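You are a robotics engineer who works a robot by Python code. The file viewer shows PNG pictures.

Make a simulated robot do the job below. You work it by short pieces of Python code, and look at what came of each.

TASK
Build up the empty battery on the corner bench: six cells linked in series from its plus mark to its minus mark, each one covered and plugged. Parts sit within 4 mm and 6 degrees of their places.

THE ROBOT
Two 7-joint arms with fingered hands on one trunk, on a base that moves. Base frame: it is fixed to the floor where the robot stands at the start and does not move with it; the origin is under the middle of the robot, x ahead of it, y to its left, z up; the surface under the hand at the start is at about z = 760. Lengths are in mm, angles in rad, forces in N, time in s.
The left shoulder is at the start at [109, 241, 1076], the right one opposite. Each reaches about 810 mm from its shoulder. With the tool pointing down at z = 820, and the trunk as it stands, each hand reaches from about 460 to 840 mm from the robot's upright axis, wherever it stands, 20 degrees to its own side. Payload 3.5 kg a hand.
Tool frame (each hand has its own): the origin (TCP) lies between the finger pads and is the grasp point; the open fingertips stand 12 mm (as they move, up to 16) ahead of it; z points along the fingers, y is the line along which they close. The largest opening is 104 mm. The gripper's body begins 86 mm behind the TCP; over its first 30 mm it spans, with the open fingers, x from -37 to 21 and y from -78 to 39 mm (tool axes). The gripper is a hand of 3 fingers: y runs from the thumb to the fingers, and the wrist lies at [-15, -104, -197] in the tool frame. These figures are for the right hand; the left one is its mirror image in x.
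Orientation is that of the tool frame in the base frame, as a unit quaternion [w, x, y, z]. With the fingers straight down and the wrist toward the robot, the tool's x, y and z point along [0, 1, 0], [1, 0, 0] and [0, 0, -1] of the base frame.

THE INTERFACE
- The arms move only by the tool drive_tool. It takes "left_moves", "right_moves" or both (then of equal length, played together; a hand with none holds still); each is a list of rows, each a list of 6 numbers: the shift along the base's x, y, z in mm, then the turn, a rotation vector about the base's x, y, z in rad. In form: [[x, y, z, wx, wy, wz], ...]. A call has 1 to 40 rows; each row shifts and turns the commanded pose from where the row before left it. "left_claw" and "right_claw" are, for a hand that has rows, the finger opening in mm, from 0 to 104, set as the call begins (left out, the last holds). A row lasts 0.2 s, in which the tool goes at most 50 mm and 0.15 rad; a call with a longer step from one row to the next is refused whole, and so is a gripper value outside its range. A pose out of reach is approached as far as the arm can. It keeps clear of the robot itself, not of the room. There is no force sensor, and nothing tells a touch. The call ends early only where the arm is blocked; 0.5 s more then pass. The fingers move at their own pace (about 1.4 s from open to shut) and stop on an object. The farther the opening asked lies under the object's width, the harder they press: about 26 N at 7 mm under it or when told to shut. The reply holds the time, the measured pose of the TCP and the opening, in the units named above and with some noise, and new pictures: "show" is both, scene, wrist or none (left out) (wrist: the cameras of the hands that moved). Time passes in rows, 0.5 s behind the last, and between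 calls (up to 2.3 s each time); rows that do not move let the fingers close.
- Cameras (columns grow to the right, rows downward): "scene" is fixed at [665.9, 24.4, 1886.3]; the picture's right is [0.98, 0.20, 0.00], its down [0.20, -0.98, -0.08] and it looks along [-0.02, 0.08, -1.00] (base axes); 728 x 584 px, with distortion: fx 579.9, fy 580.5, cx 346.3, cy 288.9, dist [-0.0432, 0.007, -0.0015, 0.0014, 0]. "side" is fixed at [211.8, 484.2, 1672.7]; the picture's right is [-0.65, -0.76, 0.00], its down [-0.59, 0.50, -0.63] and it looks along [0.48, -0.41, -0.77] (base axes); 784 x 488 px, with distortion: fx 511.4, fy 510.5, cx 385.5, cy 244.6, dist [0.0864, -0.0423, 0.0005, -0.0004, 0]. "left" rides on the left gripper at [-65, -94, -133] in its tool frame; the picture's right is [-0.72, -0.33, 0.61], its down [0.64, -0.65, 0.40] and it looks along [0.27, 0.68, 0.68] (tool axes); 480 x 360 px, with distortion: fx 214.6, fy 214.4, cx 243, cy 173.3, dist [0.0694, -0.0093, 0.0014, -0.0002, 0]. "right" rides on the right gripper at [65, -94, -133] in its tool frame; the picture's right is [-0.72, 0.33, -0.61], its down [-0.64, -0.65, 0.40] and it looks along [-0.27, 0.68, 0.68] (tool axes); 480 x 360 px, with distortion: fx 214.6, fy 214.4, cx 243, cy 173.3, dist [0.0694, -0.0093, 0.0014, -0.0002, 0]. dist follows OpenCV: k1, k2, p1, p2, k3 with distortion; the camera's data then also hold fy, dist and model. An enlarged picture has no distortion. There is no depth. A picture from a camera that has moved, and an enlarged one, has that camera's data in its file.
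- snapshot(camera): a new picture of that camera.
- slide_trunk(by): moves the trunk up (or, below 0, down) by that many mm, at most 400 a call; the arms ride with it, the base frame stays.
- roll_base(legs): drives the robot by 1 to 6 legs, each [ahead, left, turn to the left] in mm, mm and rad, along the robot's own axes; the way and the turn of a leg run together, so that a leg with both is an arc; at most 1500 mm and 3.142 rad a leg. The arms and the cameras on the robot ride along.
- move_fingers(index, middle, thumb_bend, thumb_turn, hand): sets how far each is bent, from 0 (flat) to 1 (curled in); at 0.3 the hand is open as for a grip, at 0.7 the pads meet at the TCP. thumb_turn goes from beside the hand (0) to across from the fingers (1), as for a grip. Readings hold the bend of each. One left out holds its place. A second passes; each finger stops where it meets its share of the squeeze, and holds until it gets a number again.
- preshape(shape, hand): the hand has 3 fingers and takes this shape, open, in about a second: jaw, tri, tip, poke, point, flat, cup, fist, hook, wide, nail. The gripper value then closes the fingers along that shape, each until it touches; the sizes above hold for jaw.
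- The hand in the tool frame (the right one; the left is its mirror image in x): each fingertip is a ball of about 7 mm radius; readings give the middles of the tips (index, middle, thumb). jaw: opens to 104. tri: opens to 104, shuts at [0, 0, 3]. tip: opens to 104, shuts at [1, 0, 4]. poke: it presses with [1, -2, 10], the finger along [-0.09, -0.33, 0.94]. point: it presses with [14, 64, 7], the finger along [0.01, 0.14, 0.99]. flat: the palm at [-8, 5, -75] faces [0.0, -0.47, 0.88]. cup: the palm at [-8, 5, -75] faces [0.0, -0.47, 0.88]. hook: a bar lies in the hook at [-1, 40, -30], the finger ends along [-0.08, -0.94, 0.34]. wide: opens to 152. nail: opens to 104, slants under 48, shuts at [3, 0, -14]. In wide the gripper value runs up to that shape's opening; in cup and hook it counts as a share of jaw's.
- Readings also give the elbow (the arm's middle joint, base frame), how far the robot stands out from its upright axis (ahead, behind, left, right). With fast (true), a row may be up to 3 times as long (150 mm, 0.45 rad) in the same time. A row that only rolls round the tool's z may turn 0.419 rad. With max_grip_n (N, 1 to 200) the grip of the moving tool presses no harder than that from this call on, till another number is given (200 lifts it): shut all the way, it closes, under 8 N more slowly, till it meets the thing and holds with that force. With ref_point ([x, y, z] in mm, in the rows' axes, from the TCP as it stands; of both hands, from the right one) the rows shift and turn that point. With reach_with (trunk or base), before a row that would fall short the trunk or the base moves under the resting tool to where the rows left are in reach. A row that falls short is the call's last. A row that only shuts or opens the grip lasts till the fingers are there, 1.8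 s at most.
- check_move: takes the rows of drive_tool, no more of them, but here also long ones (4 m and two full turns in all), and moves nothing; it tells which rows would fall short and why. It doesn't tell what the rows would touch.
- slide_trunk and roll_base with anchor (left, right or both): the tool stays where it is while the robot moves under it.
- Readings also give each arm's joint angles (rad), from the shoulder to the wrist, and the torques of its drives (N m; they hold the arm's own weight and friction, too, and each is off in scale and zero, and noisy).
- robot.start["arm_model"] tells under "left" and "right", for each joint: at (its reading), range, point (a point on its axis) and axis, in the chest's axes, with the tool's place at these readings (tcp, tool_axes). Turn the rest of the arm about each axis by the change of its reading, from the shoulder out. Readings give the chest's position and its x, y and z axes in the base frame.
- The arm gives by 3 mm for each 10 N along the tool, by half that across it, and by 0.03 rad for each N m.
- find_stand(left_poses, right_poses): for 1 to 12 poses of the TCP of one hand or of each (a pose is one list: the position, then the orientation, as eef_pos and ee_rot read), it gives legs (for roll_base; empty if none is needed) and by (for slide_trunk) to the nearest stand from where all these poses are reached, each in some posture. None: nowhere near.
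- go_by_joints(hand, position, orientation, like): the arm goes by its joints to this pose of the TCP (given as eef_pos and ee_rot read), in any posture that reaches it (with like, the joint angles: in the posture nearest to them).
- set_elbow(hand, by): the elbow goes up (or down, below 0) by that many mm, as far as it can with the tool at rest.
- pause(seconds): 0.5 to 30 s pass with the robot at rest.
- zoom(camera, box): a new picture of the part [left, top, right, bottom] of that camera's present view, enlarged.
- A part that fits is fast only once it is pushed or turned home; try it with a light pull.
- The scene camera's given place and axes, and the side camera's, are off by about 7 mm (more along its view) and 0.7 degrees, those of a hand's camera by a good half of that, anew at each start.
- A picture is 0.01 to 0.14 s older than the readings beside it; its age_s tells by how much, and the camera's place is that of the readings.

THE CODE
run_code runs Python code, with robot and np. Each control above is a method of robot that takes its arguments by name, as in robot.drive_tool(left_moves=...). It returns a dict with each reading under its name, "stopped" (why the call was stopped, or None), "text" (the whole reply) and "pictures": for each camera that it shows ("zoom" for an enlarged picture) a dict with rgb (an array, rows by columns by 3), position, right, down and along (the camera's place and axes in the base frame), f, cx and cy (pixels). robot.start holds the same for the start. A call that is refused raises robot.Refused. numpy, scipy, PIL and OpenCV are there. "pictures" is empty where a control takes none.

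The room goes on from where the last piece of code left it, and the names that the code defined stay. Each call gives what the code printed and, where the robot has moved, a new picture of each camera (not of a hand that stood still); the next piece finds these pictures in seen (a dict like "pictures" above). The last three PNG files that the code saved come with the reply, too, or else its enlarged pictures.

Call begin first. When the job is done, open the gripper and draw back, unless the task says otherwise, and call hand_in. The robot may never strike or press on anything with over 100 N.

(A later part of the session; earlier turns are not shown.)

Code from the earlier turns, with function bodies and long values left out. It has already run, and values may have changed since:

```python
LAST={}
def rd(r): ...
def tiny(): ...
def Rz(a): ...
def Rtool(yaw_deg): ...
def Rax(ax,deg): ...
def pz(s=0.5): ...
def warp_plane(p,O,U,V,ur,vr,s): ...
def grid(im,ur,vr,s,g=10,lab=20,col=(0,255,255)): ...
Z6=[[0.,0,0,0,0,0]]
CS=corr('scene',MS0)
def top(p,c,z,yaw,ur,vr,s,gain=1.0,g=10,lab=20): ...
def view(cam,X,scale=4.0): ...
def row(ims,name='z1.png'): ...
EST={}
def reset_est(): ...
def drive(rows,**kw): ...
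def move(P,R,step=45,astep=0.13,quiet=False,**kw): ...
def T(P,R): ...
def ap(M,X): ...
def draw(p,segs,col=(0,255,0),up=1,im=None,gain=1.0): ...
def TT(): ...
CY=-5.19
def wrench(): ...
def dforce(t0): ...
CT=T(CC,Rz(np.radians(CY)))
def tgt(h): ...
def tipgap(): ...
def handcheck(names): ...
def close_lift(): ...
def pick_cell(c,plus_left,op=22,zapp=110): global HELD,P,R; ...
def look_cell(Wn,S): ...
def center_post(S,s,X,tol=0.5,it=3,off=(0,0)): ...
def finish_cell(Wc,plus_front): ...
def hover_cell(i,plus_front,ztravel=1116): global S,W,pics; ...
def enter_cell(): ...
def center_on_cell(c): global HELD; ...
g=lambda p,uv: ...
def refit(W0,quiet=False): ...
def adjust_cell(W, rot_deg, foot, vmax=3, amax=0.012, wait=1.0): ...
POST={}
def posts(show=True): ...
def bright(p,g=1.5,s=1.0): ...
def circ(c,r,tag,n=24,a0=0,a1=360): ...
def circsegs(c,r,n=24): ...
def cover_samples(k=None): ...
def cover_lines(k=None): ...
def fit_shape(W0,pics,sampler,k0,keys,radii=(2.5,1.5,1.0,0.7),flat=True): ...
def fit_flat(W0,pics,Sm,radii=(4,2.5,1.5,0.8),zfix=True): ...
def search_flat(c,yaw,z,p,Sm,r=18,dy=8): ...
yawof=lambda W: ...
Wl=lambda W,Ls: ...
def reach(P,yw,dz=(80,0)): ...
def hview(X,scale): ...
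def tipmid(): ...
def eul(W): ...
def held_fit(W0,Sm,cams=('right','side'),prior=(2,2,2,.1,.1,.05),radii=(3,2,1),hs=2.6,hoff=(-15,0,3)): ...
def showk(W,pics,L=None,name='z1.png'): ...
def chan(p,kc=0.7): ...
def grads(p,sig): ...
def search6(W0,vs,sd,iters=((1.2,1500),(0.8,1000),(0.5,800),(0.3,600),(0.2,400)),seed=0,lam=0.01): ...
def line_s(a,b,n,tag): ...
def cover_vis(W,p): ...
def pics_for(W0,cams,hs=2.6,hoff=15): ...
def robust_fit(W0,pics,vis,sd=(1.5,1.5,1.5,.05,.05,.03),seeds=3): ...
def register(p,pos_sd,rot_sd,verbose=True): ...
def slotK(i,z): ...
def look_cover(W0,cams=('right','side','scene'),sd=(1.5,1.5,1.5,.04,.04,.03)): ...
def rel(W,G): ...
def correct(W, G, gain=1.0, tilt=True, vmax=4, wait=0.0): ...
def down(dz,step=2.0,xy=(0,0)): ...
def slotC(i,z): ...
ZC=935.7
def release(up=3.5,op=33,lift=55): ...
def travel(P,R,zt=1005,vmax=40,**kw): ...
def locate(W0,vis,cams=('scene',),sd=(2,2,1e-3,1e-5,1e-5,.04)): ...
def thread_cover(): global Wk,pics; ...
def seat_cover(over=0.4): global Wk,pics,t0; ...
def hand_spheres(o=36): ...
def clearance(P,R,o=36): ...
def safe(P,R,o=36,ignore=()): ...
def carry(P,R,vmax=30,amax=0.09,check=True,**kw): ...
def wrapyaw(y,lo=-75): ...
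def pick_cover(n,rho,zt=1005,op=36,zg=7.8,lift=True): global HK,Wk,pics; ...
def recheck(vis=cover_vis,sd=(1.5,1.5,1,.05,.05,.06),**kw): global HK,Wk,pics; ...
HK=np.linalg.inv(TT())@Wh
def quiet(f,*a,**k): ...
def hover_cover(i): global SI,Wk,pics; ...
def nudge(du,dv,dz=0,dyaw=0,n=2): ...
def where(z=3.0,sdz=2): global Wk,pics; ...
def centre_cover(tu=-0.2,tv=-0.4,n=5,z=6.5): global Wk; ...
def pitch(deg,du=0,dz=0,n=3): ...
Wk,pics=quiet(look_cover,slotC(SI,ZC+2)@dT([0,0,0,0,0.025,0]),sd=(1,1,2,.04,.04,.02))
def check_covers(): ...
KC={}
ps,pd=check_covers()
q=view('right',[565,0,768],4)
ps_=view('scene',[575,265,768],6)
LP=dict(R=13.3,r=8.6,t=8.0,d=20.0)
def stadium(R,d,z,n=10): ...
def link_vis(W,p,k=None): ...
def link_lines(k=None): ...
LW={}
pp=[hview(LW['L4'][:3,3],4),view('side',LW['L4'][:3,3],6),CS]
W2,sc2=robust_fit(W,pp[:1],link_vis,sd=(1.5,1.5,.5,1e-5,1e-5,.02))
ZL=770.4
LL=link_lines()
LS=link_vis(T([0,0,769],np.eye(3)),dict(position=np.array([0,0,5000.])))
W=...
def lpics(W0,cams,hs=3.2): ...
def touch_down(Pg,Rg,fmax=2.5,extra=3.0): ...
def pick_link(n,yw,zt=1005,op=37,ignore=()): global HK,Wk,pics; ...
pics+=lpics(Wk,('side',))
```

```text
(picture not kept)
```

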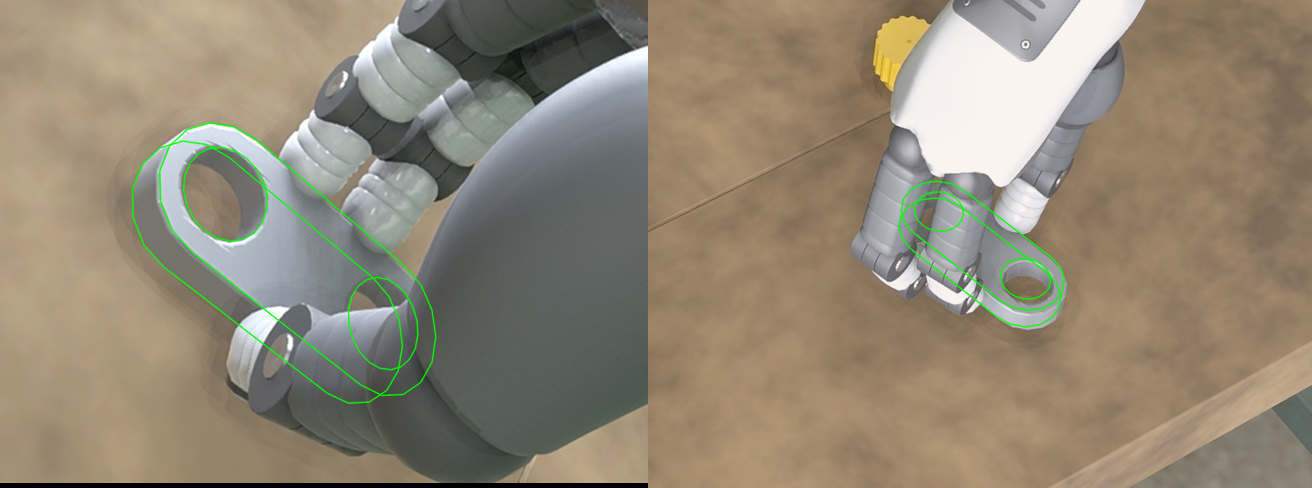

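```python
tiny()
carry([660,40,795],Rtool(-5),vmax=30,amax=0.12); pz(1.5)
recheck(link_vis,sd=(1.5,1.5,1.5,.06,.06,.04),hs=3.2,hoff=0); print(LAST['right_fingertips'])
pics+=lpics(Wk,('side','scene')); showk(Wk,pics,LL)
```

```text
est [659.9  40.8 795.5] err [ 0.1 -0.8 -0.5] [ 0.01  0.12 -0.04] raw [659.8, 41.1, 795.7] open 19.2 elbz 1037.4
held [0.62] [ 0.77 -0.52  0.64] [  2.71  -1.14 -96.06] tips [[-7.9, 19.4, -2.8], [11.6, 20.0, -1.8], [2.7, -17.4, 1.6]]
[[9.4, 16.8, 5.5], [-10.1, 16.9, 4.1], [-0.4, -20.4, 2.6]]
at 930 s; pictures: scene, right, side, tiny.png, z1.png
```

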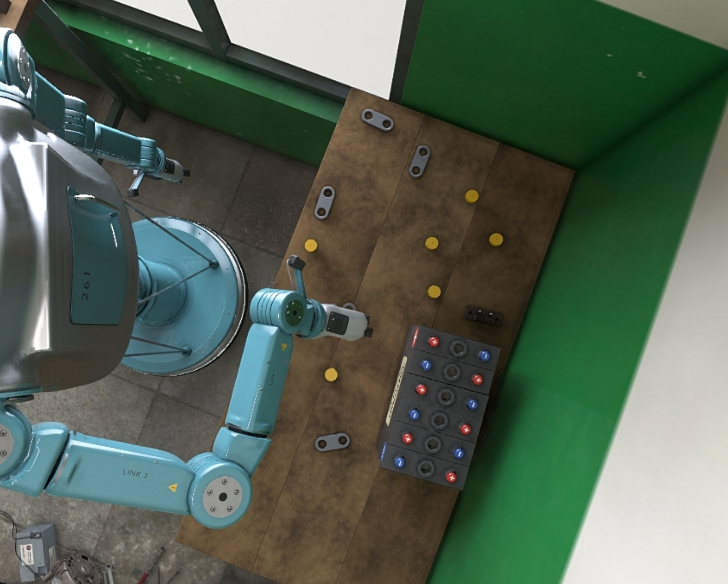

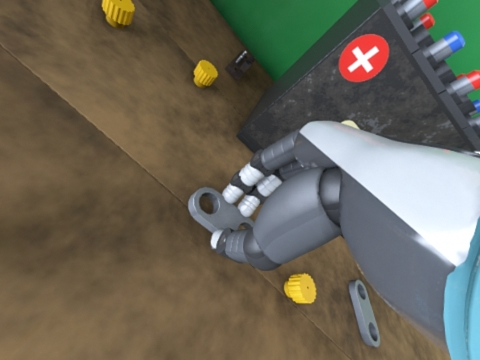

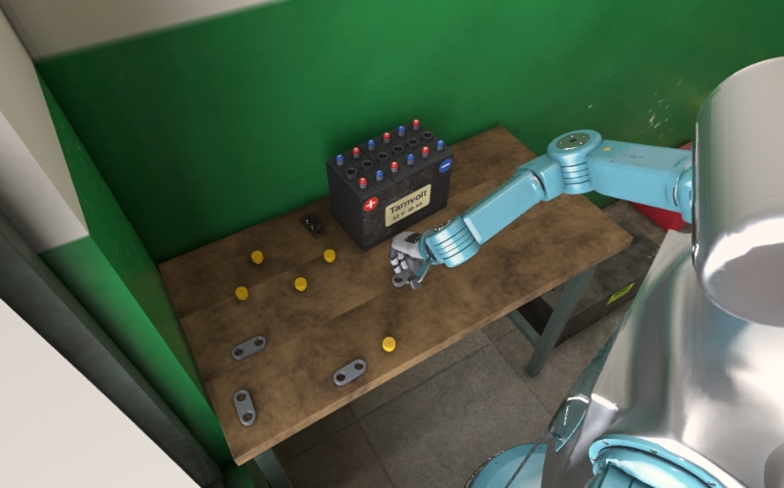

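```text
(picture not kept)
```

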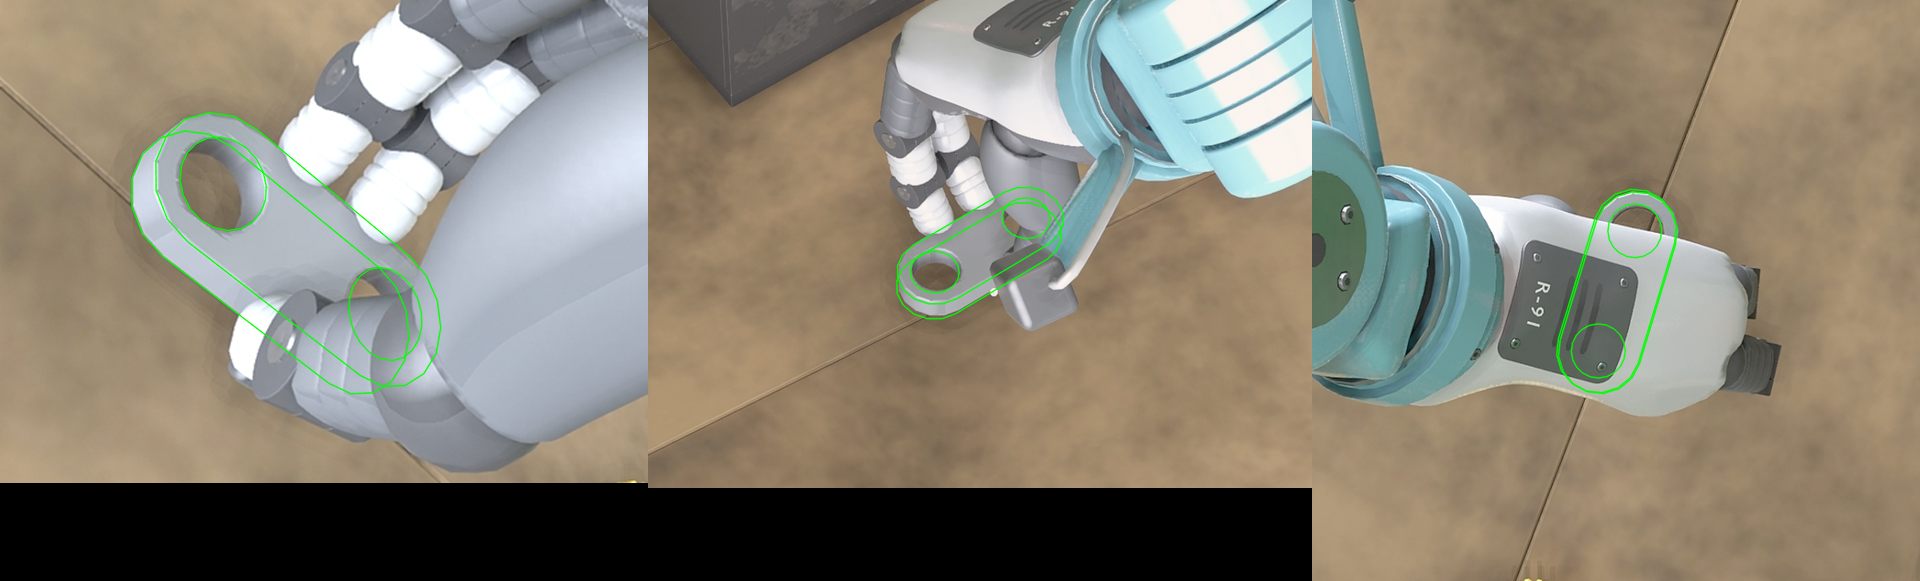

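```python
tiny()
G=T(np.r_[Wk[:2,3],ZL],Rz(np.radians(yawof(Wk))))
Wn=correct(Wk,G@T([0,0,2],np.eye(3)),vmax=6); down(2.5,1.3); release(up=0.3,op=37,lift=30)
pics=lpics(G,('right',)); Wh,sc=robust_fit(G,pics,link_vis,sd=(2,2,1e-3,1e-5,1e-5,.05)); print(sc,Wh[:3,3],yawof(Wh)); LW['L4']=Wh
def pick_link(n,yw,zt=1005,op=36,ignore=(),pit=-3.5,gf=8):
    global HK,Wk,pics
    LW[n]=T(LW[n][:3,3],Rz(np.radians(yw-90))); Rg=Rtool(yw)@Rax([1,0,0],pit); Pg=np.r_[LW[n][:2,3],771.3]-Rtool(yw)@np.array([0,-0.8,0]); safe(Pg,Rg,op,ignore)
    travel(Pg+[0,0,min(55,zt-Pg[2])],Rg,zt=zt,right_claw=op,max_grip_n=200); carry(Pg+[0,0,18],Rg,vmax=15,check=False)
    pics=lpics(LW[n],('right',)); Wh,sc=robust_fit(LW[n],pics,link_vis,sd=(2,2,1e-3,1e-5,1e-5,.04)); d=(Wh-LW[n])[:3,3]; print('hand cam',sc,d.round(2),round(yawof(Wh)-yawof(LW[n]),2))
    if sc[0]<0.4 or np.abs(d).max()>3.5: showk(Wh,pics,LL); raise RuntimeError('link not where expected')
    Pg=Pg+0.5*d; carry(Pg+[0,0,5],Rg,vmax=5,check=False); touch_down(Pg,Rg,fmax=4.0,extra=4.5); print(LAST['right_fingertips'])
    drive(Z6*2,right_claw=10,max_grip_n=7); pz(0.5); drive(Z6*2,right_claw=5,max_grip_n=gf); print('gap',round(tipgap(),1),LAST['right_fingertips'],LAST['right_eef_pos'])
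    if not 33<tipgap()<43: raise RuntimeError('grip')
    drive([[0,0,3,0,0,0]]*3+[[0,0,6,0,0,0]]*2); reset_est(); HK=np.linalg.inv(T(Pg,Rg))@LW[n]
    if recheck(link_vis,sd=(1.5,1.5,1.5,.06,.06,.04),hs=3.2,hoff=0)<0.4: showk(Wk,pics,LL); raise RuntimeError('held fit')
quiet(pick_link,'L4',yawof(Wh)+90,zt=800)
carry(EST['P']+[25,-15,5],Rz(0.3)@EST['R']); carry(EST['P']-[25,-15,0],Rz(-0.3)@EST['R']); pz(2)
recheck(link_vis,sd=(1.5,1.5,1.5,.06,.06,.04),hs=3.2,hoff=0); showk(Wk,pics,LL)
```

```text
[0.74] [655.35  42.39 770.4 ] -94.29533302420829
hand cam [0.75] [-0.38  0.06  0.  ] 0.44
  z 774.2 [ 1.6  1.8 -2.7]
  z 774.0 [ 1.6  1.4 -2.3]
  z 774.3 [ 4.6  2.8 -6.3]
[[7.9, 25.0, 4.1], [-9.5, 25.3, 2.7], [0.3, -26.1, 2.7]]
gap 37.7 [[9.1, 18.4, 5.1], [-10.2, 18.2, 3.8], [0.7, -19.4, 3.5]] [655.5, 45.0, 774.0]
held [0.63] [-0.4   0.75  4.22] [-10.25   1.44 -94.47] tips [[-9.3, 13.9, 5.6], [7.5, 16.6, 4.9], [-0.4, -17.8, -1.9]]
est [681.1  27.1 798. ] err [-1.3  1.8 -0.6] [-0.23  0.21 -0.14] raw [681.6, 26.4, 798.3] open 18.9 elbz 1056.3
est [655.8  42.7 797.5] err [ 0.3 -0.5  0.6] [-0.05  0.1   0.15] raw [655.7, 42.9, 797.2] open 18.1 elbz 1036.1
held [0.56] [-0.4  -0.2   0.38] [ -9.57   1.22 -95.82] tips [[-9.1, 14.2, 5.1], [8.0, 14.9, 4.5], [-1.1, -16.9, -1.0]]
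at 950 s; pictures: scene, right, side, tiny.png, z1.png
```

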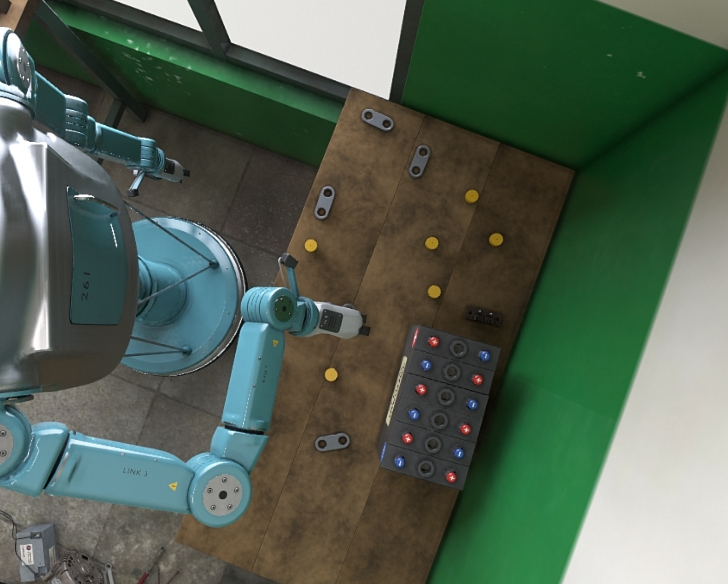

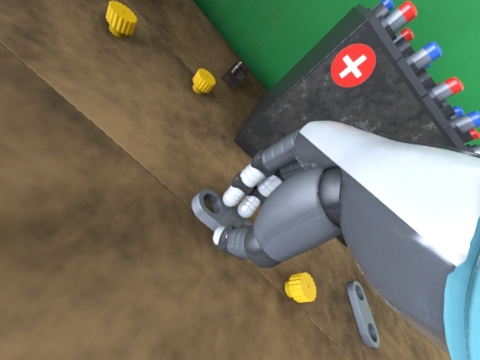

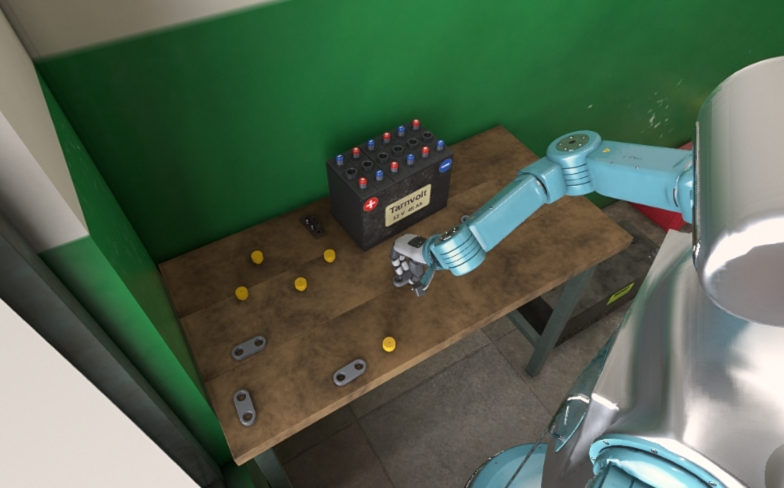

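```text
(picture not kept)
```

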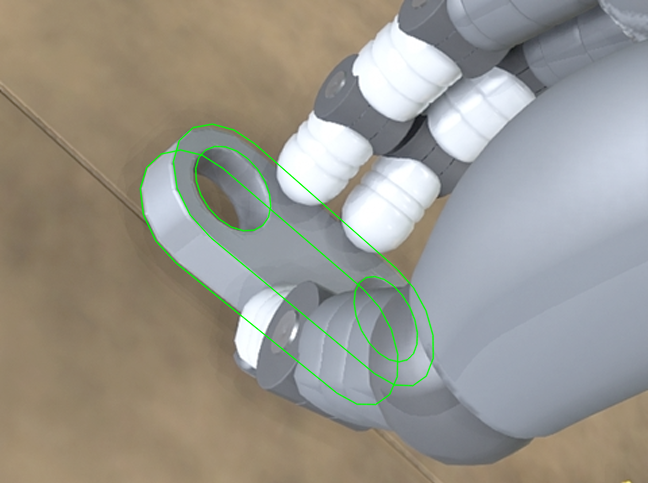

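```python
tiny()
t0=wrench()[0]; carry(np.r_[EST['P'][:2],781],Rtool(-4.3)@Rax([1,0,0],0),vmax=6,check=False)
for j in range(8):
    down(1.0,1); f=dforce(t0); print(LAST['right_eef_pos'][2],f.round(1))
    if j==0: t0=wrench()[0]
    elif f[2]<-2.5 or EST['P'][2]<774.5: break
release(up=0.3,op=37,lift=30)
pics=lpics(G,('right',)); Wh,sc=robust_fit(LW['L4'],pics,link_vis,sd=(3,3,1e-3,1e-5,1e-5,.08),seeds=5); print(sc,Wh[:3,3],yawof(Wh)); LW['L4']=Wh
quiet(pick_link,'L4',yawof(Wh)+90,zt=800,pit=0.5)
for j in range(2):
    carry(EST['P']+[25,-15,5],Rz(0.3)@EST['R']); carry(EST['P']-[25,-15,0],Rz(-0.3)@EST['R']); pz(2)
    recheck(link_vis,sd=(1.5,1.5,1.5,.06,.06,.04),hs=3.2,hoff=0)
showk(Wk,pics,LL)
```

```text
est [656.1  43.  781. ] err [-0.2 -0.4  0. ] [-0.09 -0.08 -0.  ] raw [656.3, 43.4, 781.0] open 18.9 elbz 1033.4
781.0 [-0.7 -1.4  1.5]
779.8 [-0.8 -0.8 -1.1]
779.8 [ 0.1  0.  -2.4]
779.6 [ 1.4  3.  -5.4]
[0.7] [653.57  42.09 770.4 ] -96.19321988078842
hand cam [0.7] [-0.32 -0.69 -0.  ] -0.1
  z 772.4 [-0.   1.5 -1.5]
  z 772.4 [-0.3  0.4 -1.7]
  z 772.4 [-1.6 -1.1 -0.8]
  z 772.4 [-0.9  1.7 -5.3]
[[9.0, 24.5, 3.9], [-8.6, 25.2, 4.4], [0.3, -26.0, 3.0]]
gap 37.4 [[9.4, 18.8, 3.9], [-9.6, 18.3, 4.2], [-0.5, -18.9, 3.2]] [654.7, 40.1, 772.4]
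held [0.58] [ 0.18 -0.55  1.5 ] [  0.58   0.17 -96.8 ] tips [[-9.1, 19.9, -1.9], [8.7, 20.0, -2.1], [1.2, -17.7, -0.5]]
est [678.7  26.  795.5] err [0.1 0.8 0.5] [-0.22 -0.1   0.11] raw [678.6, 25.7, 795.3] open 22.4 elbz 1055.0
est [654.4  40.9 795.6] err [-0.8  0.1 -0.1] [-0.    0.09 -0.08] raw [654.8, 40.9, 795.7] open 22.4 elbz 1036.3
held [0.58] [-0.09 -0.22  0.22] [  1.29  -0.28 -96.47] tips [[-9.1, 20.1, -1.8], [8.1, 20.2, -1.5], [1.0, -17.5, -0.0]]
est [679.6  25.8 800.7] err [-0.2  0.2 -0.1] [0.11 0.1  0.08] raw [679.7, 25.7, 800.8] open 22.4 elbz 1059.5
est [653.7  41.2 801.9] err [ 0.9 -0.4 -1.1] [-0.1  -0.13  0.03] raw [653.3, 41.4, 802.4] open 22.4 elbz 1039.6
held [0.55] [-0.15 -0.19 -0.24] [  1.12   0.95 -97.24] tips [[-9.4, 20.2, -2.2], [8.9, 19.3, -2.0], [1.1, -17.3, -0.3]]
at 976 s; pictures: scene, right, side, tiny.png, z1.png
```

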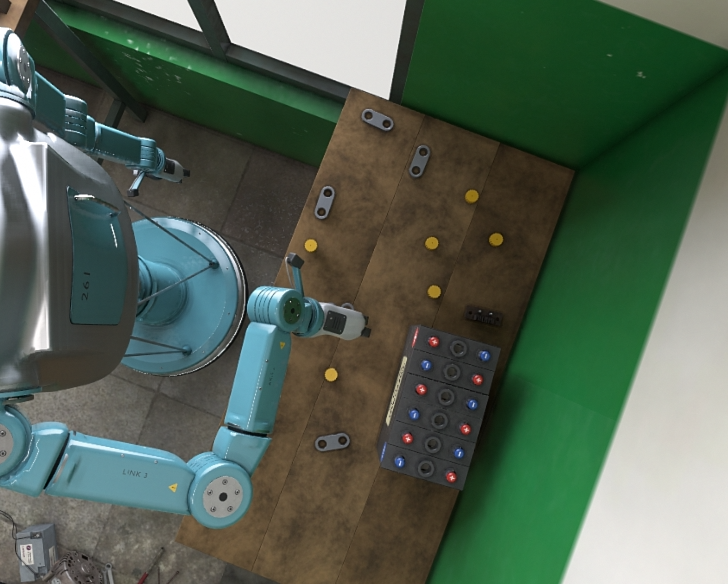

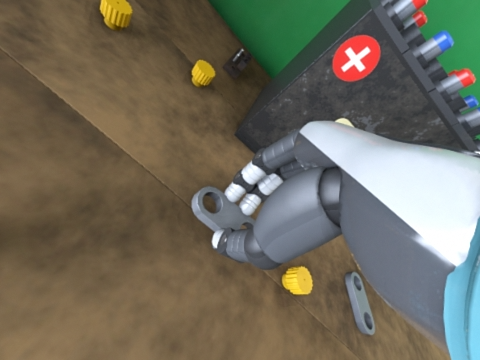

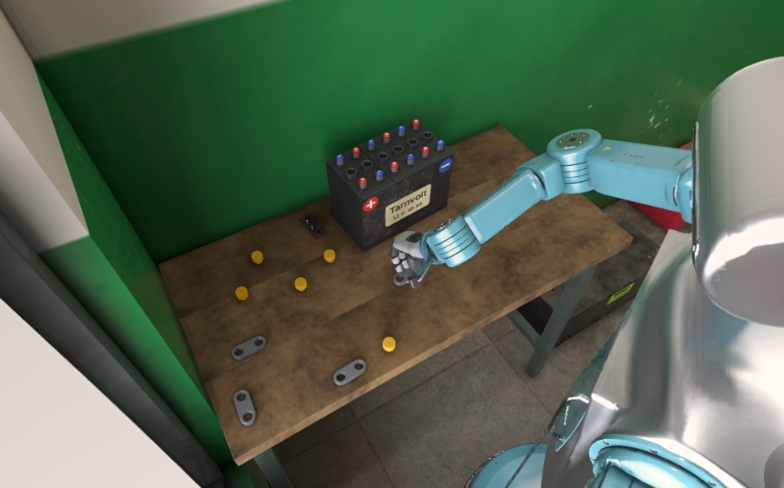

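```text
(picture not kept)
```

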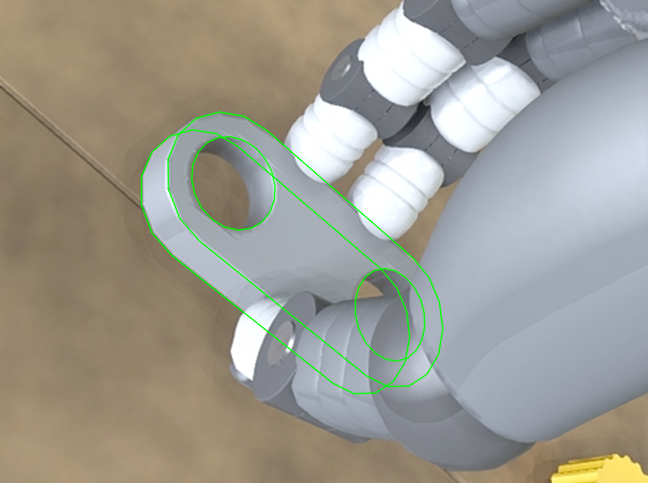

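```python
tiny()
ZLS=949.7
def linkK(i,u,z):
    a,b=POST[i,u],POST[i+1,u]; return T(np.r_[(a+b)[:2]/2,z],Rz(np.arctan2(b[1]-a[1],b[0]-a[0])))
def look_link(W0,cams=('right','side'),sd=(1.5,1.5,1.5,.04,.04,.03),hs=2.0):
    pics=pics_for(W0,cams,hs=hs,hoff=0)
    pics=[register(p,*((1.5,0.005) if c=='right' else (0.7,1e-5))) for p,c in zip(pics,cams)]
    W,sc=robust_fit(W0,pics,link_vis,sd=sd); print(' sc',sc); return W,pics
def hover_link(i,u,ignore=('case_fing',)):
    global Wk,pics,LI
    LI=(i,u); G=linkK(i,u,974)@np.linalg.inv(HK); print('clear',clearance(G[:3,3]-[0,0,24],G[:3,:3],32)); safe(G[:3,3]-[0,0,24],G[:3,:3],32,ignore=ignore)
    travel(G[:3,3]+[0,0,18],G[:3,:3],zt=1000,vmax=35); recheck(link_vis,sd=(1.5,1.5,1.5,.04,.04,.04),hs=3.2,hoff=0); G=linkK(i,u,974)@np.linalg.inv(HK); carry(G[:3,3],G[:3,:3],vmax=8,check=False)
    Wk,pics=look_link(TT()@HK); print(rel(Wk,linkK(i,u,ZLS)))
    for j in range(5):
        Wn=correct(Wk,linkK(i,u,969),gain=0.9 if j==0 else 0.6); Wk,pics=look_link(Wn); e,a=rel(Wk,linkK(i,u,ZLS)); print(e,a)
        if np.hypot(e[0],abs(e[1])+20*abs(np.radians(a[2])))<0.95: return True
    return False
ok=quiet(hover_link,2,-43); showk(Wk,pics,LL); print(ok,LAST['right_fingertips'],LAST['right_elbow'])
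```

```text
clear {'case_fing': 4, 'back_fing': 103, 'left_fing': 456, 'case_body': 79, 'back_body': 114, 'left_body': 398}
held [0.63] [-0.22 -0.15 -0.42] [  1.04  -3.51 -90.35] tips [[-8.1, 20.2, -2.5], [9.4, 19.9, -2.3], [1.0, -16.6, 0.4]]
 sc [0.65, 0.61]
(array([ 1.4 ,  0.86, 24.12]), array([ 0.25, -0.64, -0.03]))
 sc [0.62, 0.62]
[ 0.81  1.09 19.23] [0.26 0.09 0.13]
 sc [0.59, 0.63]
[ 0.67  1.11 19.02] [0.31 0.33 0.07]
 sc [0.63, 0.62]
[-1.48 -0.58 19.57] [-1.12  1.47 -1.57]
 sc [0.65, 0.67]
[-0.67 -0.26 19.37] [-0.12  1.22 -0.24]
True [[8.8, 19.1, 3.8], [-9.3, 18.2, 2.9], [-0.5, -19.5, 1.5]] [541.4, -274.2, 1145.7]
at 986 s; pictures: scene, right, side, tiny.png, z1.png
```

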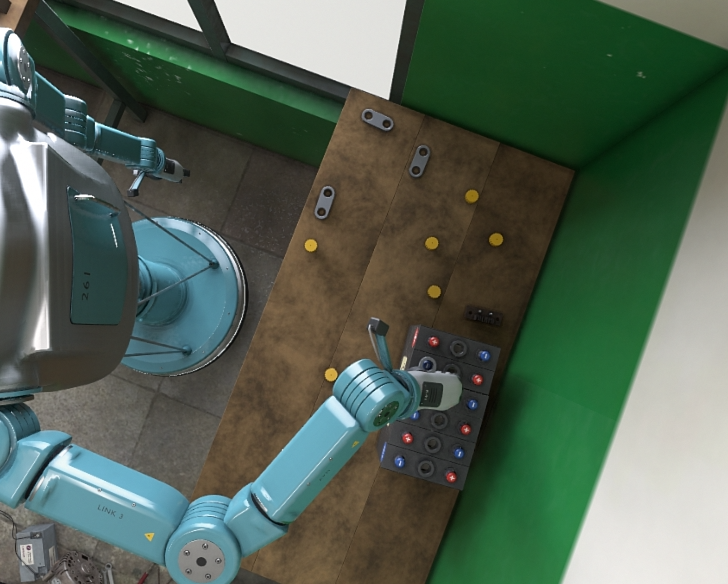

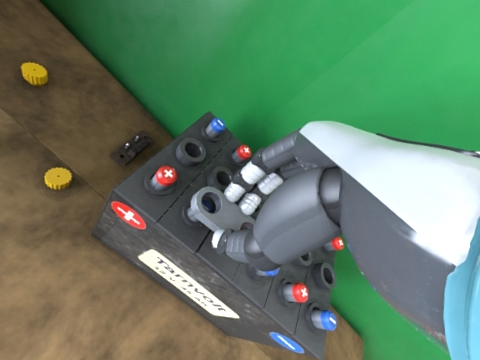

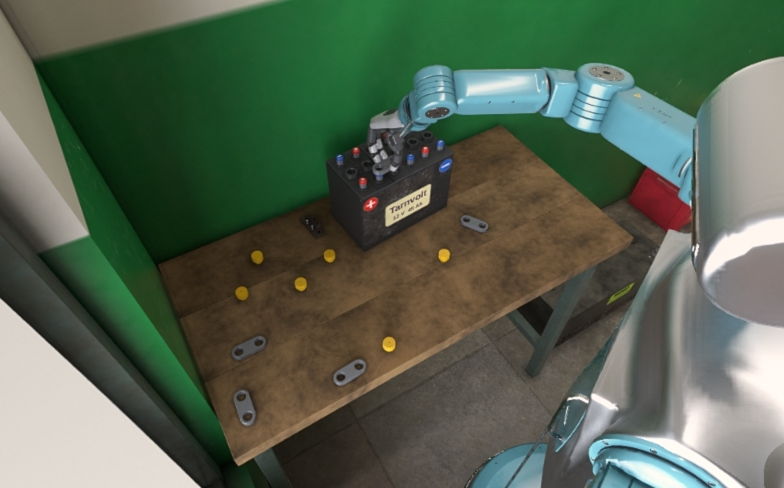

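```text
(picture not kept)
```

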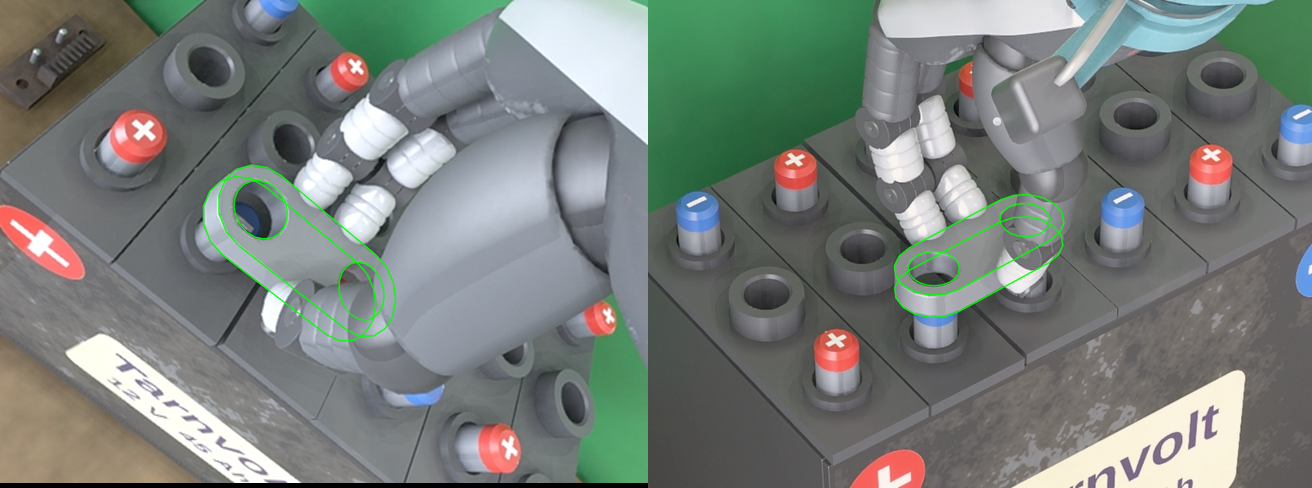

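```python
tiny()
def seat_link():
    global Wk,pics,t0
    G=linkK(*LI,ZLS); e,a=rel(Wk,G); t0=wrench()[0]
    for z in (12,4):
        dz=e[2]-z; down(dz,2); f=dforce(t0); Wk,pics=look_link(T([0,0,-dz],np.eye(3))@Wk,sd=(1,1,2,.05,.05,.03)); e,a=rel(Wk,G); print(e,a,f.round(1))
        if e[2]>z+2 or max(abs(a[:2]))>4.5: showk(Wk,pics,LL); print('caught'); return False
    down(e[2]+3.0,1.5); f=dforce(t0); Wk,pics=look_link(G,sd=(1,1,1.5,.04,.04,.03)); e,a=rel(Wk,G); print(e,a,f.round(1)); showk(Wk,pics,LL)
    return e[2]<1 and max(abs(a[:2]))<2
print(quiet(seat_link),LAST['right_fingertips'])
```

```text
sc [0.59, 0.62]
[-0.15  0.08 11.08] [0.42 1.56 0.24] [ 0.2  0.7 -0. ]
 sc [0.55, 0.64]
[-0.97 -0.65  4.86] [1.87 0.9  0.22] [-1.6 -0.5  0.9]
 sc [0.47, 0.53]
[-0.35 -0.7   0.64] [ 4.06 -2.83 -2.43] [-2.7 -0.4 -2.3]
False [[8.8, 19.1, 3.8], [-9.3, 18.2, 2.9], [-1.5, -18.8, 3.2]]
at 989 s; pictures: scene, right, side, tiny.png, z1.png
```

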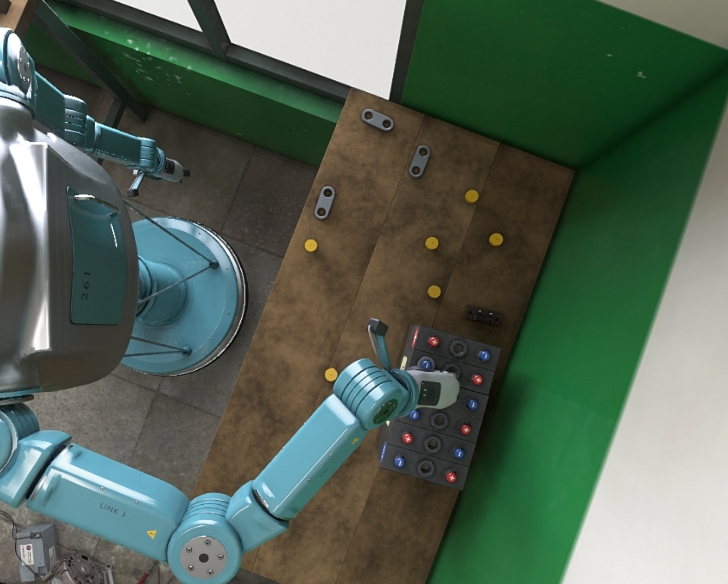

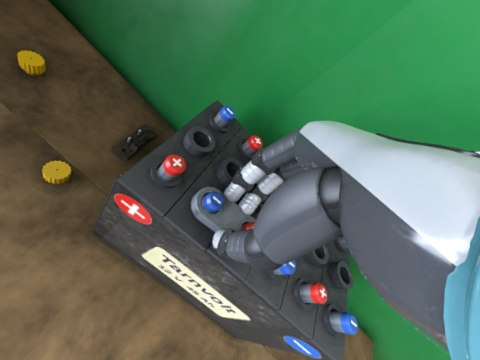

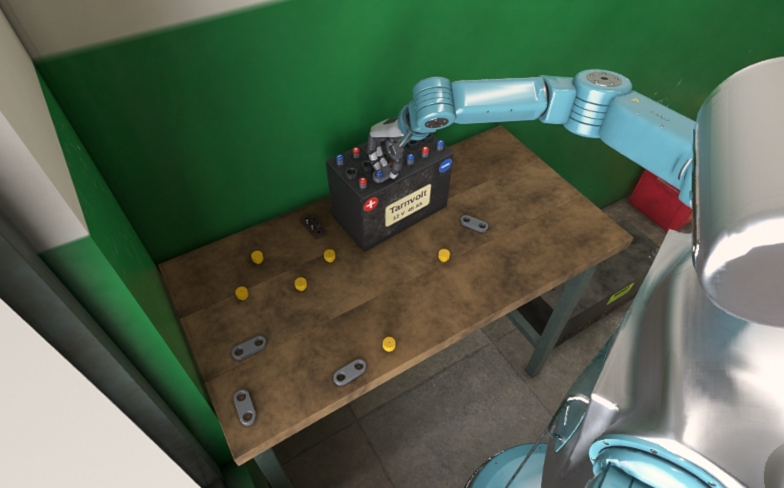

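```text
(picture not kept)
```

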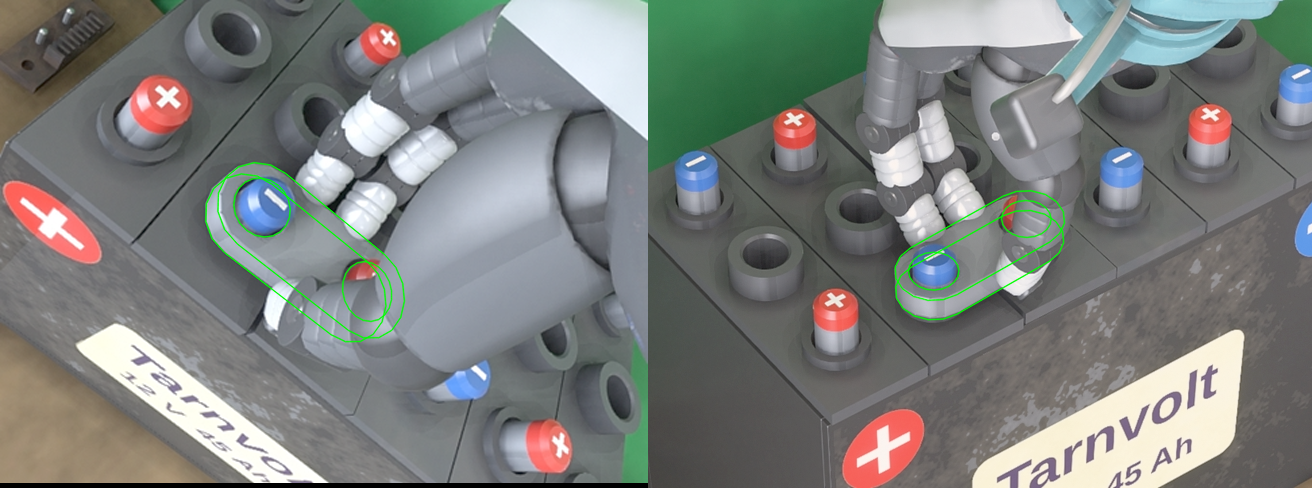

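```python
tiny()
release(up=2.5,op=31)
def check_link(i,u):
    G=linkK(i,u,ZLS); W,pp=quiet(look_link,G,cams=('side','scene'),sd=(1,1,1.5,.03,.03,.03)); print('link',i,u,*rel(W,G),'vs case',*rel(W,T(ap(CT,[u,(3-i)*40,ZLS-930.4]),Rz(np.radians(CY-90))))); return W,pp
print(reach(np.r_[LW['L5'][:2,3],772],110.5,dz=(200,0)),clearance(np.r_[LW['L5'][:2,3],772],Rtool(110.5)))
quiet(pick_link,'L5',110.5,pit=0.5)
W,pp=check_link(2,-43); showk(W,pp,LL)
```

```text
ok {'case_fing': 57, 'back_fing': 208, 'left_fing': 610, 'case_body': 43, 'back_body': 131, 'left_body': 621}
hand cam [0.67] [ 1.1  -1.91 -0.  ] 0.48
  z 773.3 [0.1 0.1 0.6]
  z 773.6 [ 0.4  0.1 -0.5]
  z 772.1 [-0.5 -0.1 -0. ]
  z 773.1 [-1.4 -1.1 -0.9]
  z 772.8 [ 1.4  0.2 -3.4]
  z 773.3 [ 0.9 -0.1 -3.5]
  z 773.3 [ 2.8  0.  -6. ]
[[9.5, 24.9, 3.7], [-9.3, 25.5, 4.2], [0.2, -26.7, 3.1]]
gap 39.4 [[9.2, 21.3, 3.9], [-9.5, 19.1, 3.5], [0.3, -19.2, 1.5]] [675.5, -190.8, 772.6]
held [0.54] [-0.48 -1.43  0.83] [ 1.88 -0.45 19.68] tips [[-8.3, 19.8, -3.5], [8.8, 20.3, -2.8], [-0.2, -18.0, 1.1]]
 sc [0.81, 0.72]
link 2 -43 [-0.   -0.94 -0.41] [ 2.14 -0.3   0.34] vs case [-0.32 -1.33 -0.41] [ 2.14 -0.3   4.06]
at 1010 s; pictures: scene, right, side, tiny.png, z1.png
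```

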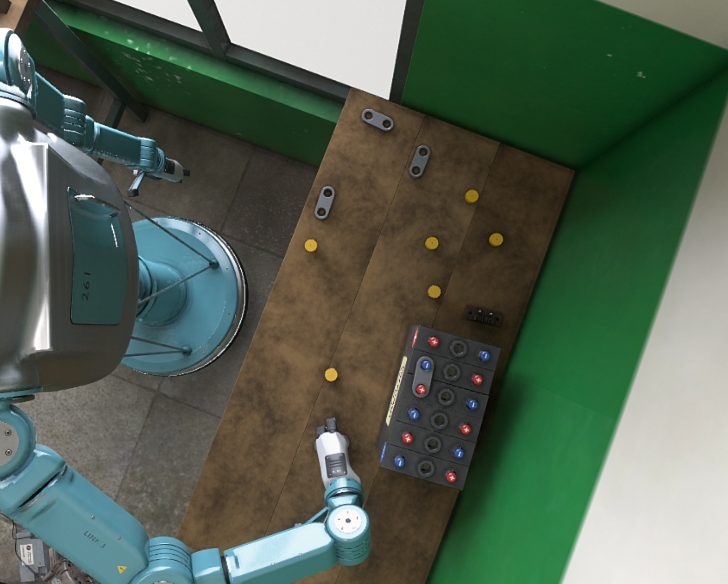

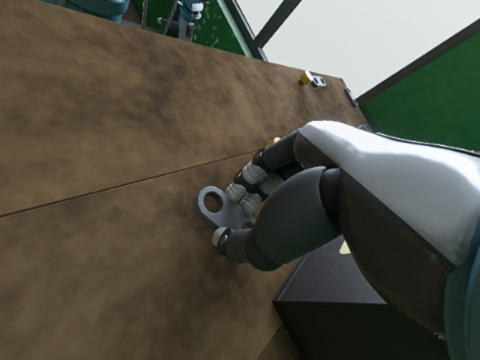

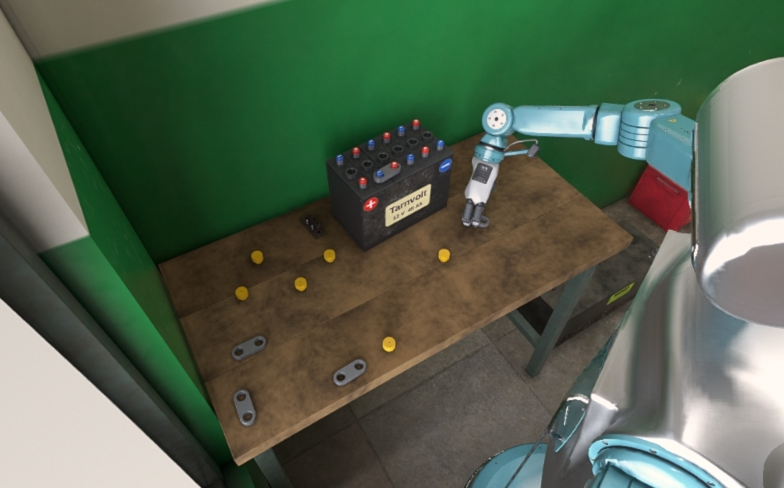

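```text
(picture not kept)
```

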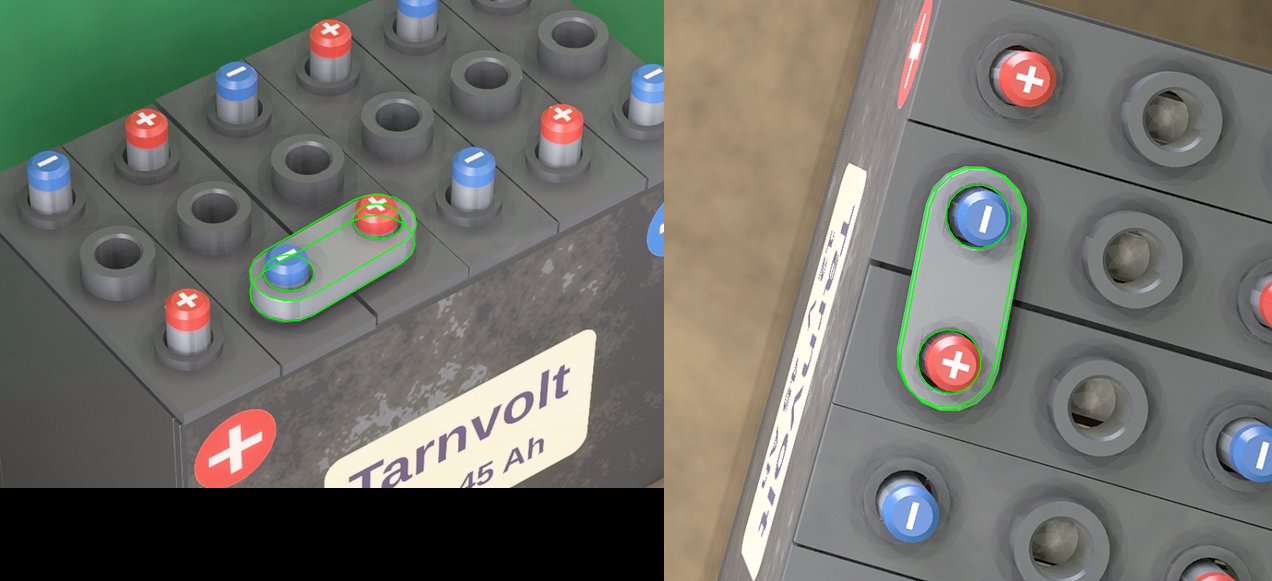

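```python
tiny()
carry(EST['P']+[-20,0,10],Rtool(60)); recheck(link_vis,sd=(1.5,1.5,1.5,.06,.06,.04),hs=3.2,hoff=0)
ok=quiet(hover_link,4,-43); showk(Wk,pics,LL); print(ok,LAST['right_fingertips'],LAST['right_elbow'])
if ok: print(quiet(seat_link))
```

```text
est [ 656.  -191.8  799.6] err [-0.6 -0.6  0.8] [-0.32  0.08  0.27] raw [656.2, -191.6, 799.3] open 5.3 elbz 1106.3
held [0.36] [ 0.73 -4.2  -1.27] [  3.23  -2.77 -23.81] tips [[-5.8, 12.9, -2.8], [11.0, 11.1, -3.4], [0.0, -2.7, -1.7]]
clear {'case_fing': 1, 'back_fing': 92, 'left_fing': 550, 'case_body': 75, 'back_body': 102, 'left_body': 468}
held [0.29] [2.94 0.77 1.03] [ -2.81   1.29 -85.72] tips [[-1.7, 14.1, -2.2], [16.2, 10.6, -3.0], [1.7, -6.6, -1.1]]
 sc [0.29, 0.24]
(array([-1.71,  1.45, 24.96]), array([-0.27, -0.4 ,  2.44]))
 sc [0.28, 0.27]
[-1.93 -1.09 19.59] [-3.1  -8.37  0.64]
 sc [0.31, 0.24]
[-0.77 -5.56 17.13] [-2.78 -7.36  1.07]
 sc [0.32, 0.28]
[-2.92 -6.   14.12] [-3.61 -4.15  3.73]
 sc [0.33, 0.28]
[-1.29 -1.6  16.74] [-1.74  1.17  4.2 ]
 sc [0.28, 0.22]
[-1.18 -1.34 16.58] [-1.33  0.69  4.09]
False [[8.8, 8.5, 3.9], [-9.4, 10.1, 4.0], [-0.1, -10.4, 2.5]] [504.2, -345.4, 1114.4]
at 1029 s; pictures: scene, right, side, tiny.png, z1.png
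```

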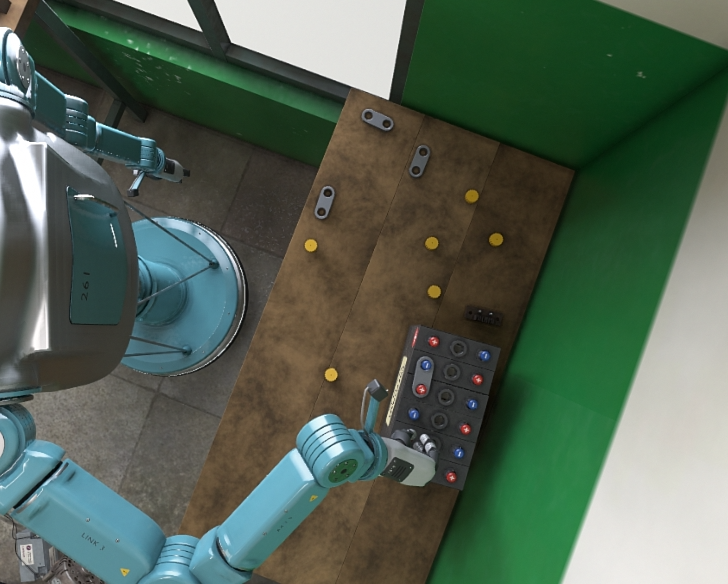

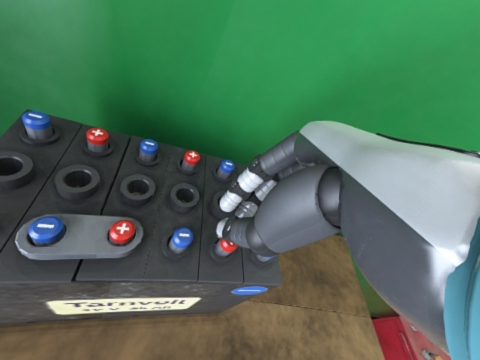

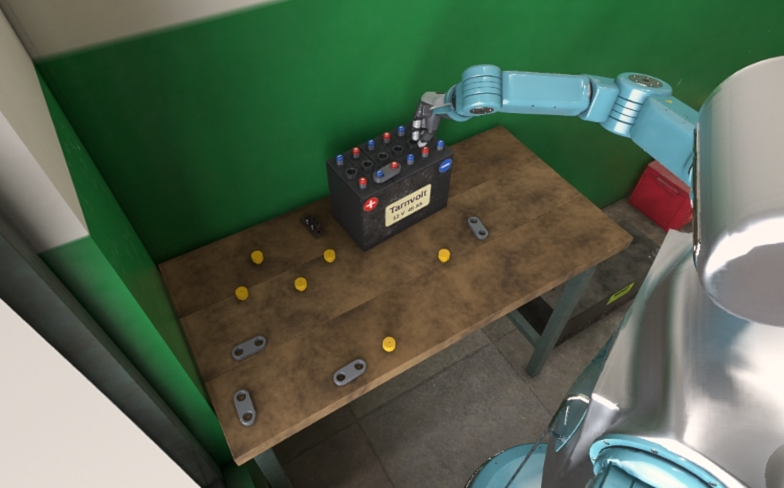

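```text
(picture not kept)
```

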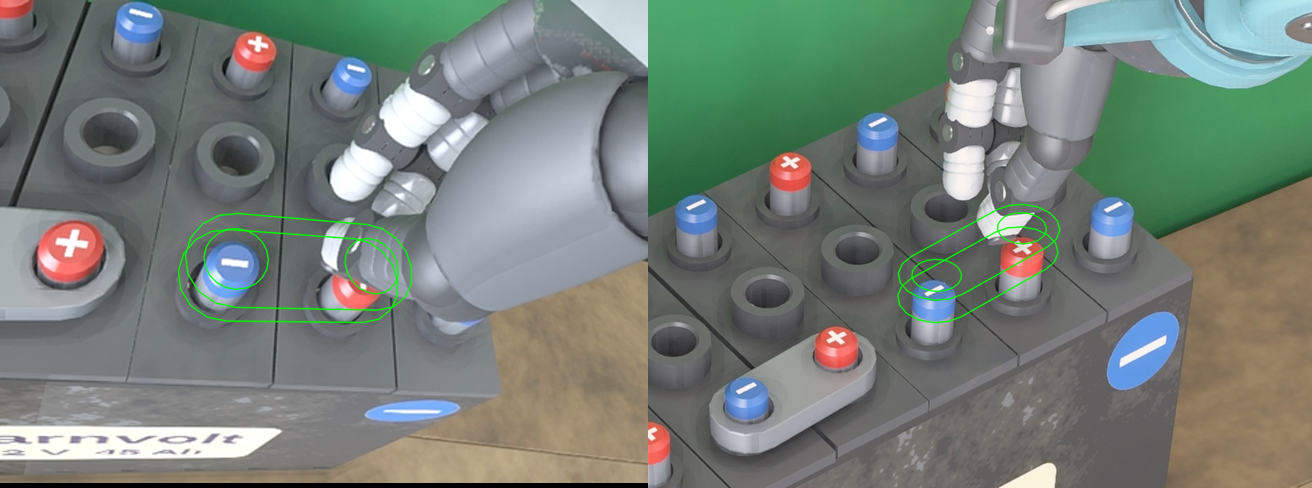

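```python
tiny()
carry(np.r_[EST['P'][:2],1010],EST['R']); carry([660,60,1010],Rtool(0)); carry([660,60,900],Rtool(45))
rd(robot.preshape(shape='nail',hand='right')); drive(Z6,right_claw=37,max_grip_n=200); pz(0.5); print(LAST['right_fingertips'])
drive(Z6,right_claw=25); pz(0.5); print(LAST['right_fingertips'])
W0=search_flat((655,-190),-10,ZL,view('scene',[660,-190,770],6),LS,r=30,dy=30); pics=lpics(W0,('scene',)); W,sc=robust_fit(W0,pics,link_vis,sd=(1,1,1e-3,1e-5,1e-5,.03)); LW['L5']=W; print(W[:3,3],yawof(W),sc)
pd=view('side',EST['P']+[0,0,20],6); pr=hview(EST['P']+[0,0,15],2.2)
def toolplane(p,x=0): return grid(warp_plane(p,ap(TT(),[x,0,0]),EST['R'][:,1],EST['R'][:,2],(-70,70),(-70,15),6),(-70,70),(-70,15),6,g=5,lab=10)
row([toolplane(pd),toolplane(pr)]); _=posts(); ps,pd2=check_covers()
```

```text
est [ 801.6 -121.9 1009.8] err [ 0.3 -0.1  0.2] [-0.02  0.1   0.19] raw [801.2, -121.7, 1009.6] open 4.4 elbz 1124.9
est [ 660.1   59.7 1009. ] err [-0.1  0.3  1. ] [-0.11  0.    0.11] raw [660.1, 59.6, 1008.5] open 4.4 elbz 1138.3
est [660.6  59.7 901.4] err [-0.6  0.3 -1.4] [ 0.14 -0.06 -0.05] raw [660.9, 59.5, 902.0] open 4.4 elbz 1093.0
[[2.3, 25.8, -13.6], [-9.1, -3.7, -47.2], [1.3, -25.5, -14.9]]
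[[2.2, 19.5, -14.2], [-9.1, -3.7, -47.2], [2.3, -20.6, -15.1]]
[ 662.   -188.98  770.4 ] -18.048805982223083 [0.94]
1 ['+ [-0.17  0.01]', '- [-0.19  0.68]']
2 ['- [-1.71  0.32]', '+ [-1.76  0.44]']
3 ['+ [0.89 0.45]', '- [ 0.84 -0.15]']
4 ['- [ 0.36 -1.56]', '+ [ 0.3  -1.47]']
5 ['+ [ 0.18 -0.87]', '- [ 0.11 -1.07]']
6 ['- [-1.59 -0.95]', '+ [-1.68 -1.02]']
cover 1 [-0.43  0.62 -0.09] [ 0.14 -0.09  0.12] [0.81, 0.73]
cover 2 [-0.87  0.57 -0.04] [ 0.08 -0.12  0.15] [0.69, 0.6]
cover 3 [ 0.42 -0.53  0.  ] [ 0.36 -0.07  0.03] [0.69, 0.55]
cover 4 [ 0.3  -0.2   0.09] [ 0.22 -0.07 -0.02] [0.8, 0.65]
cover 5 [-0.14 -0.15  0.21] [ 0.26 -0.03 -0.05] [0.81, 0.66]
cover 6 [-0.67 -0.07  0.3 ] [ 0.26 -0.   -0.03] [0.78, 0.62]
at 1040 s; pictures: scene, right, side, tiny.png, z1.png
```

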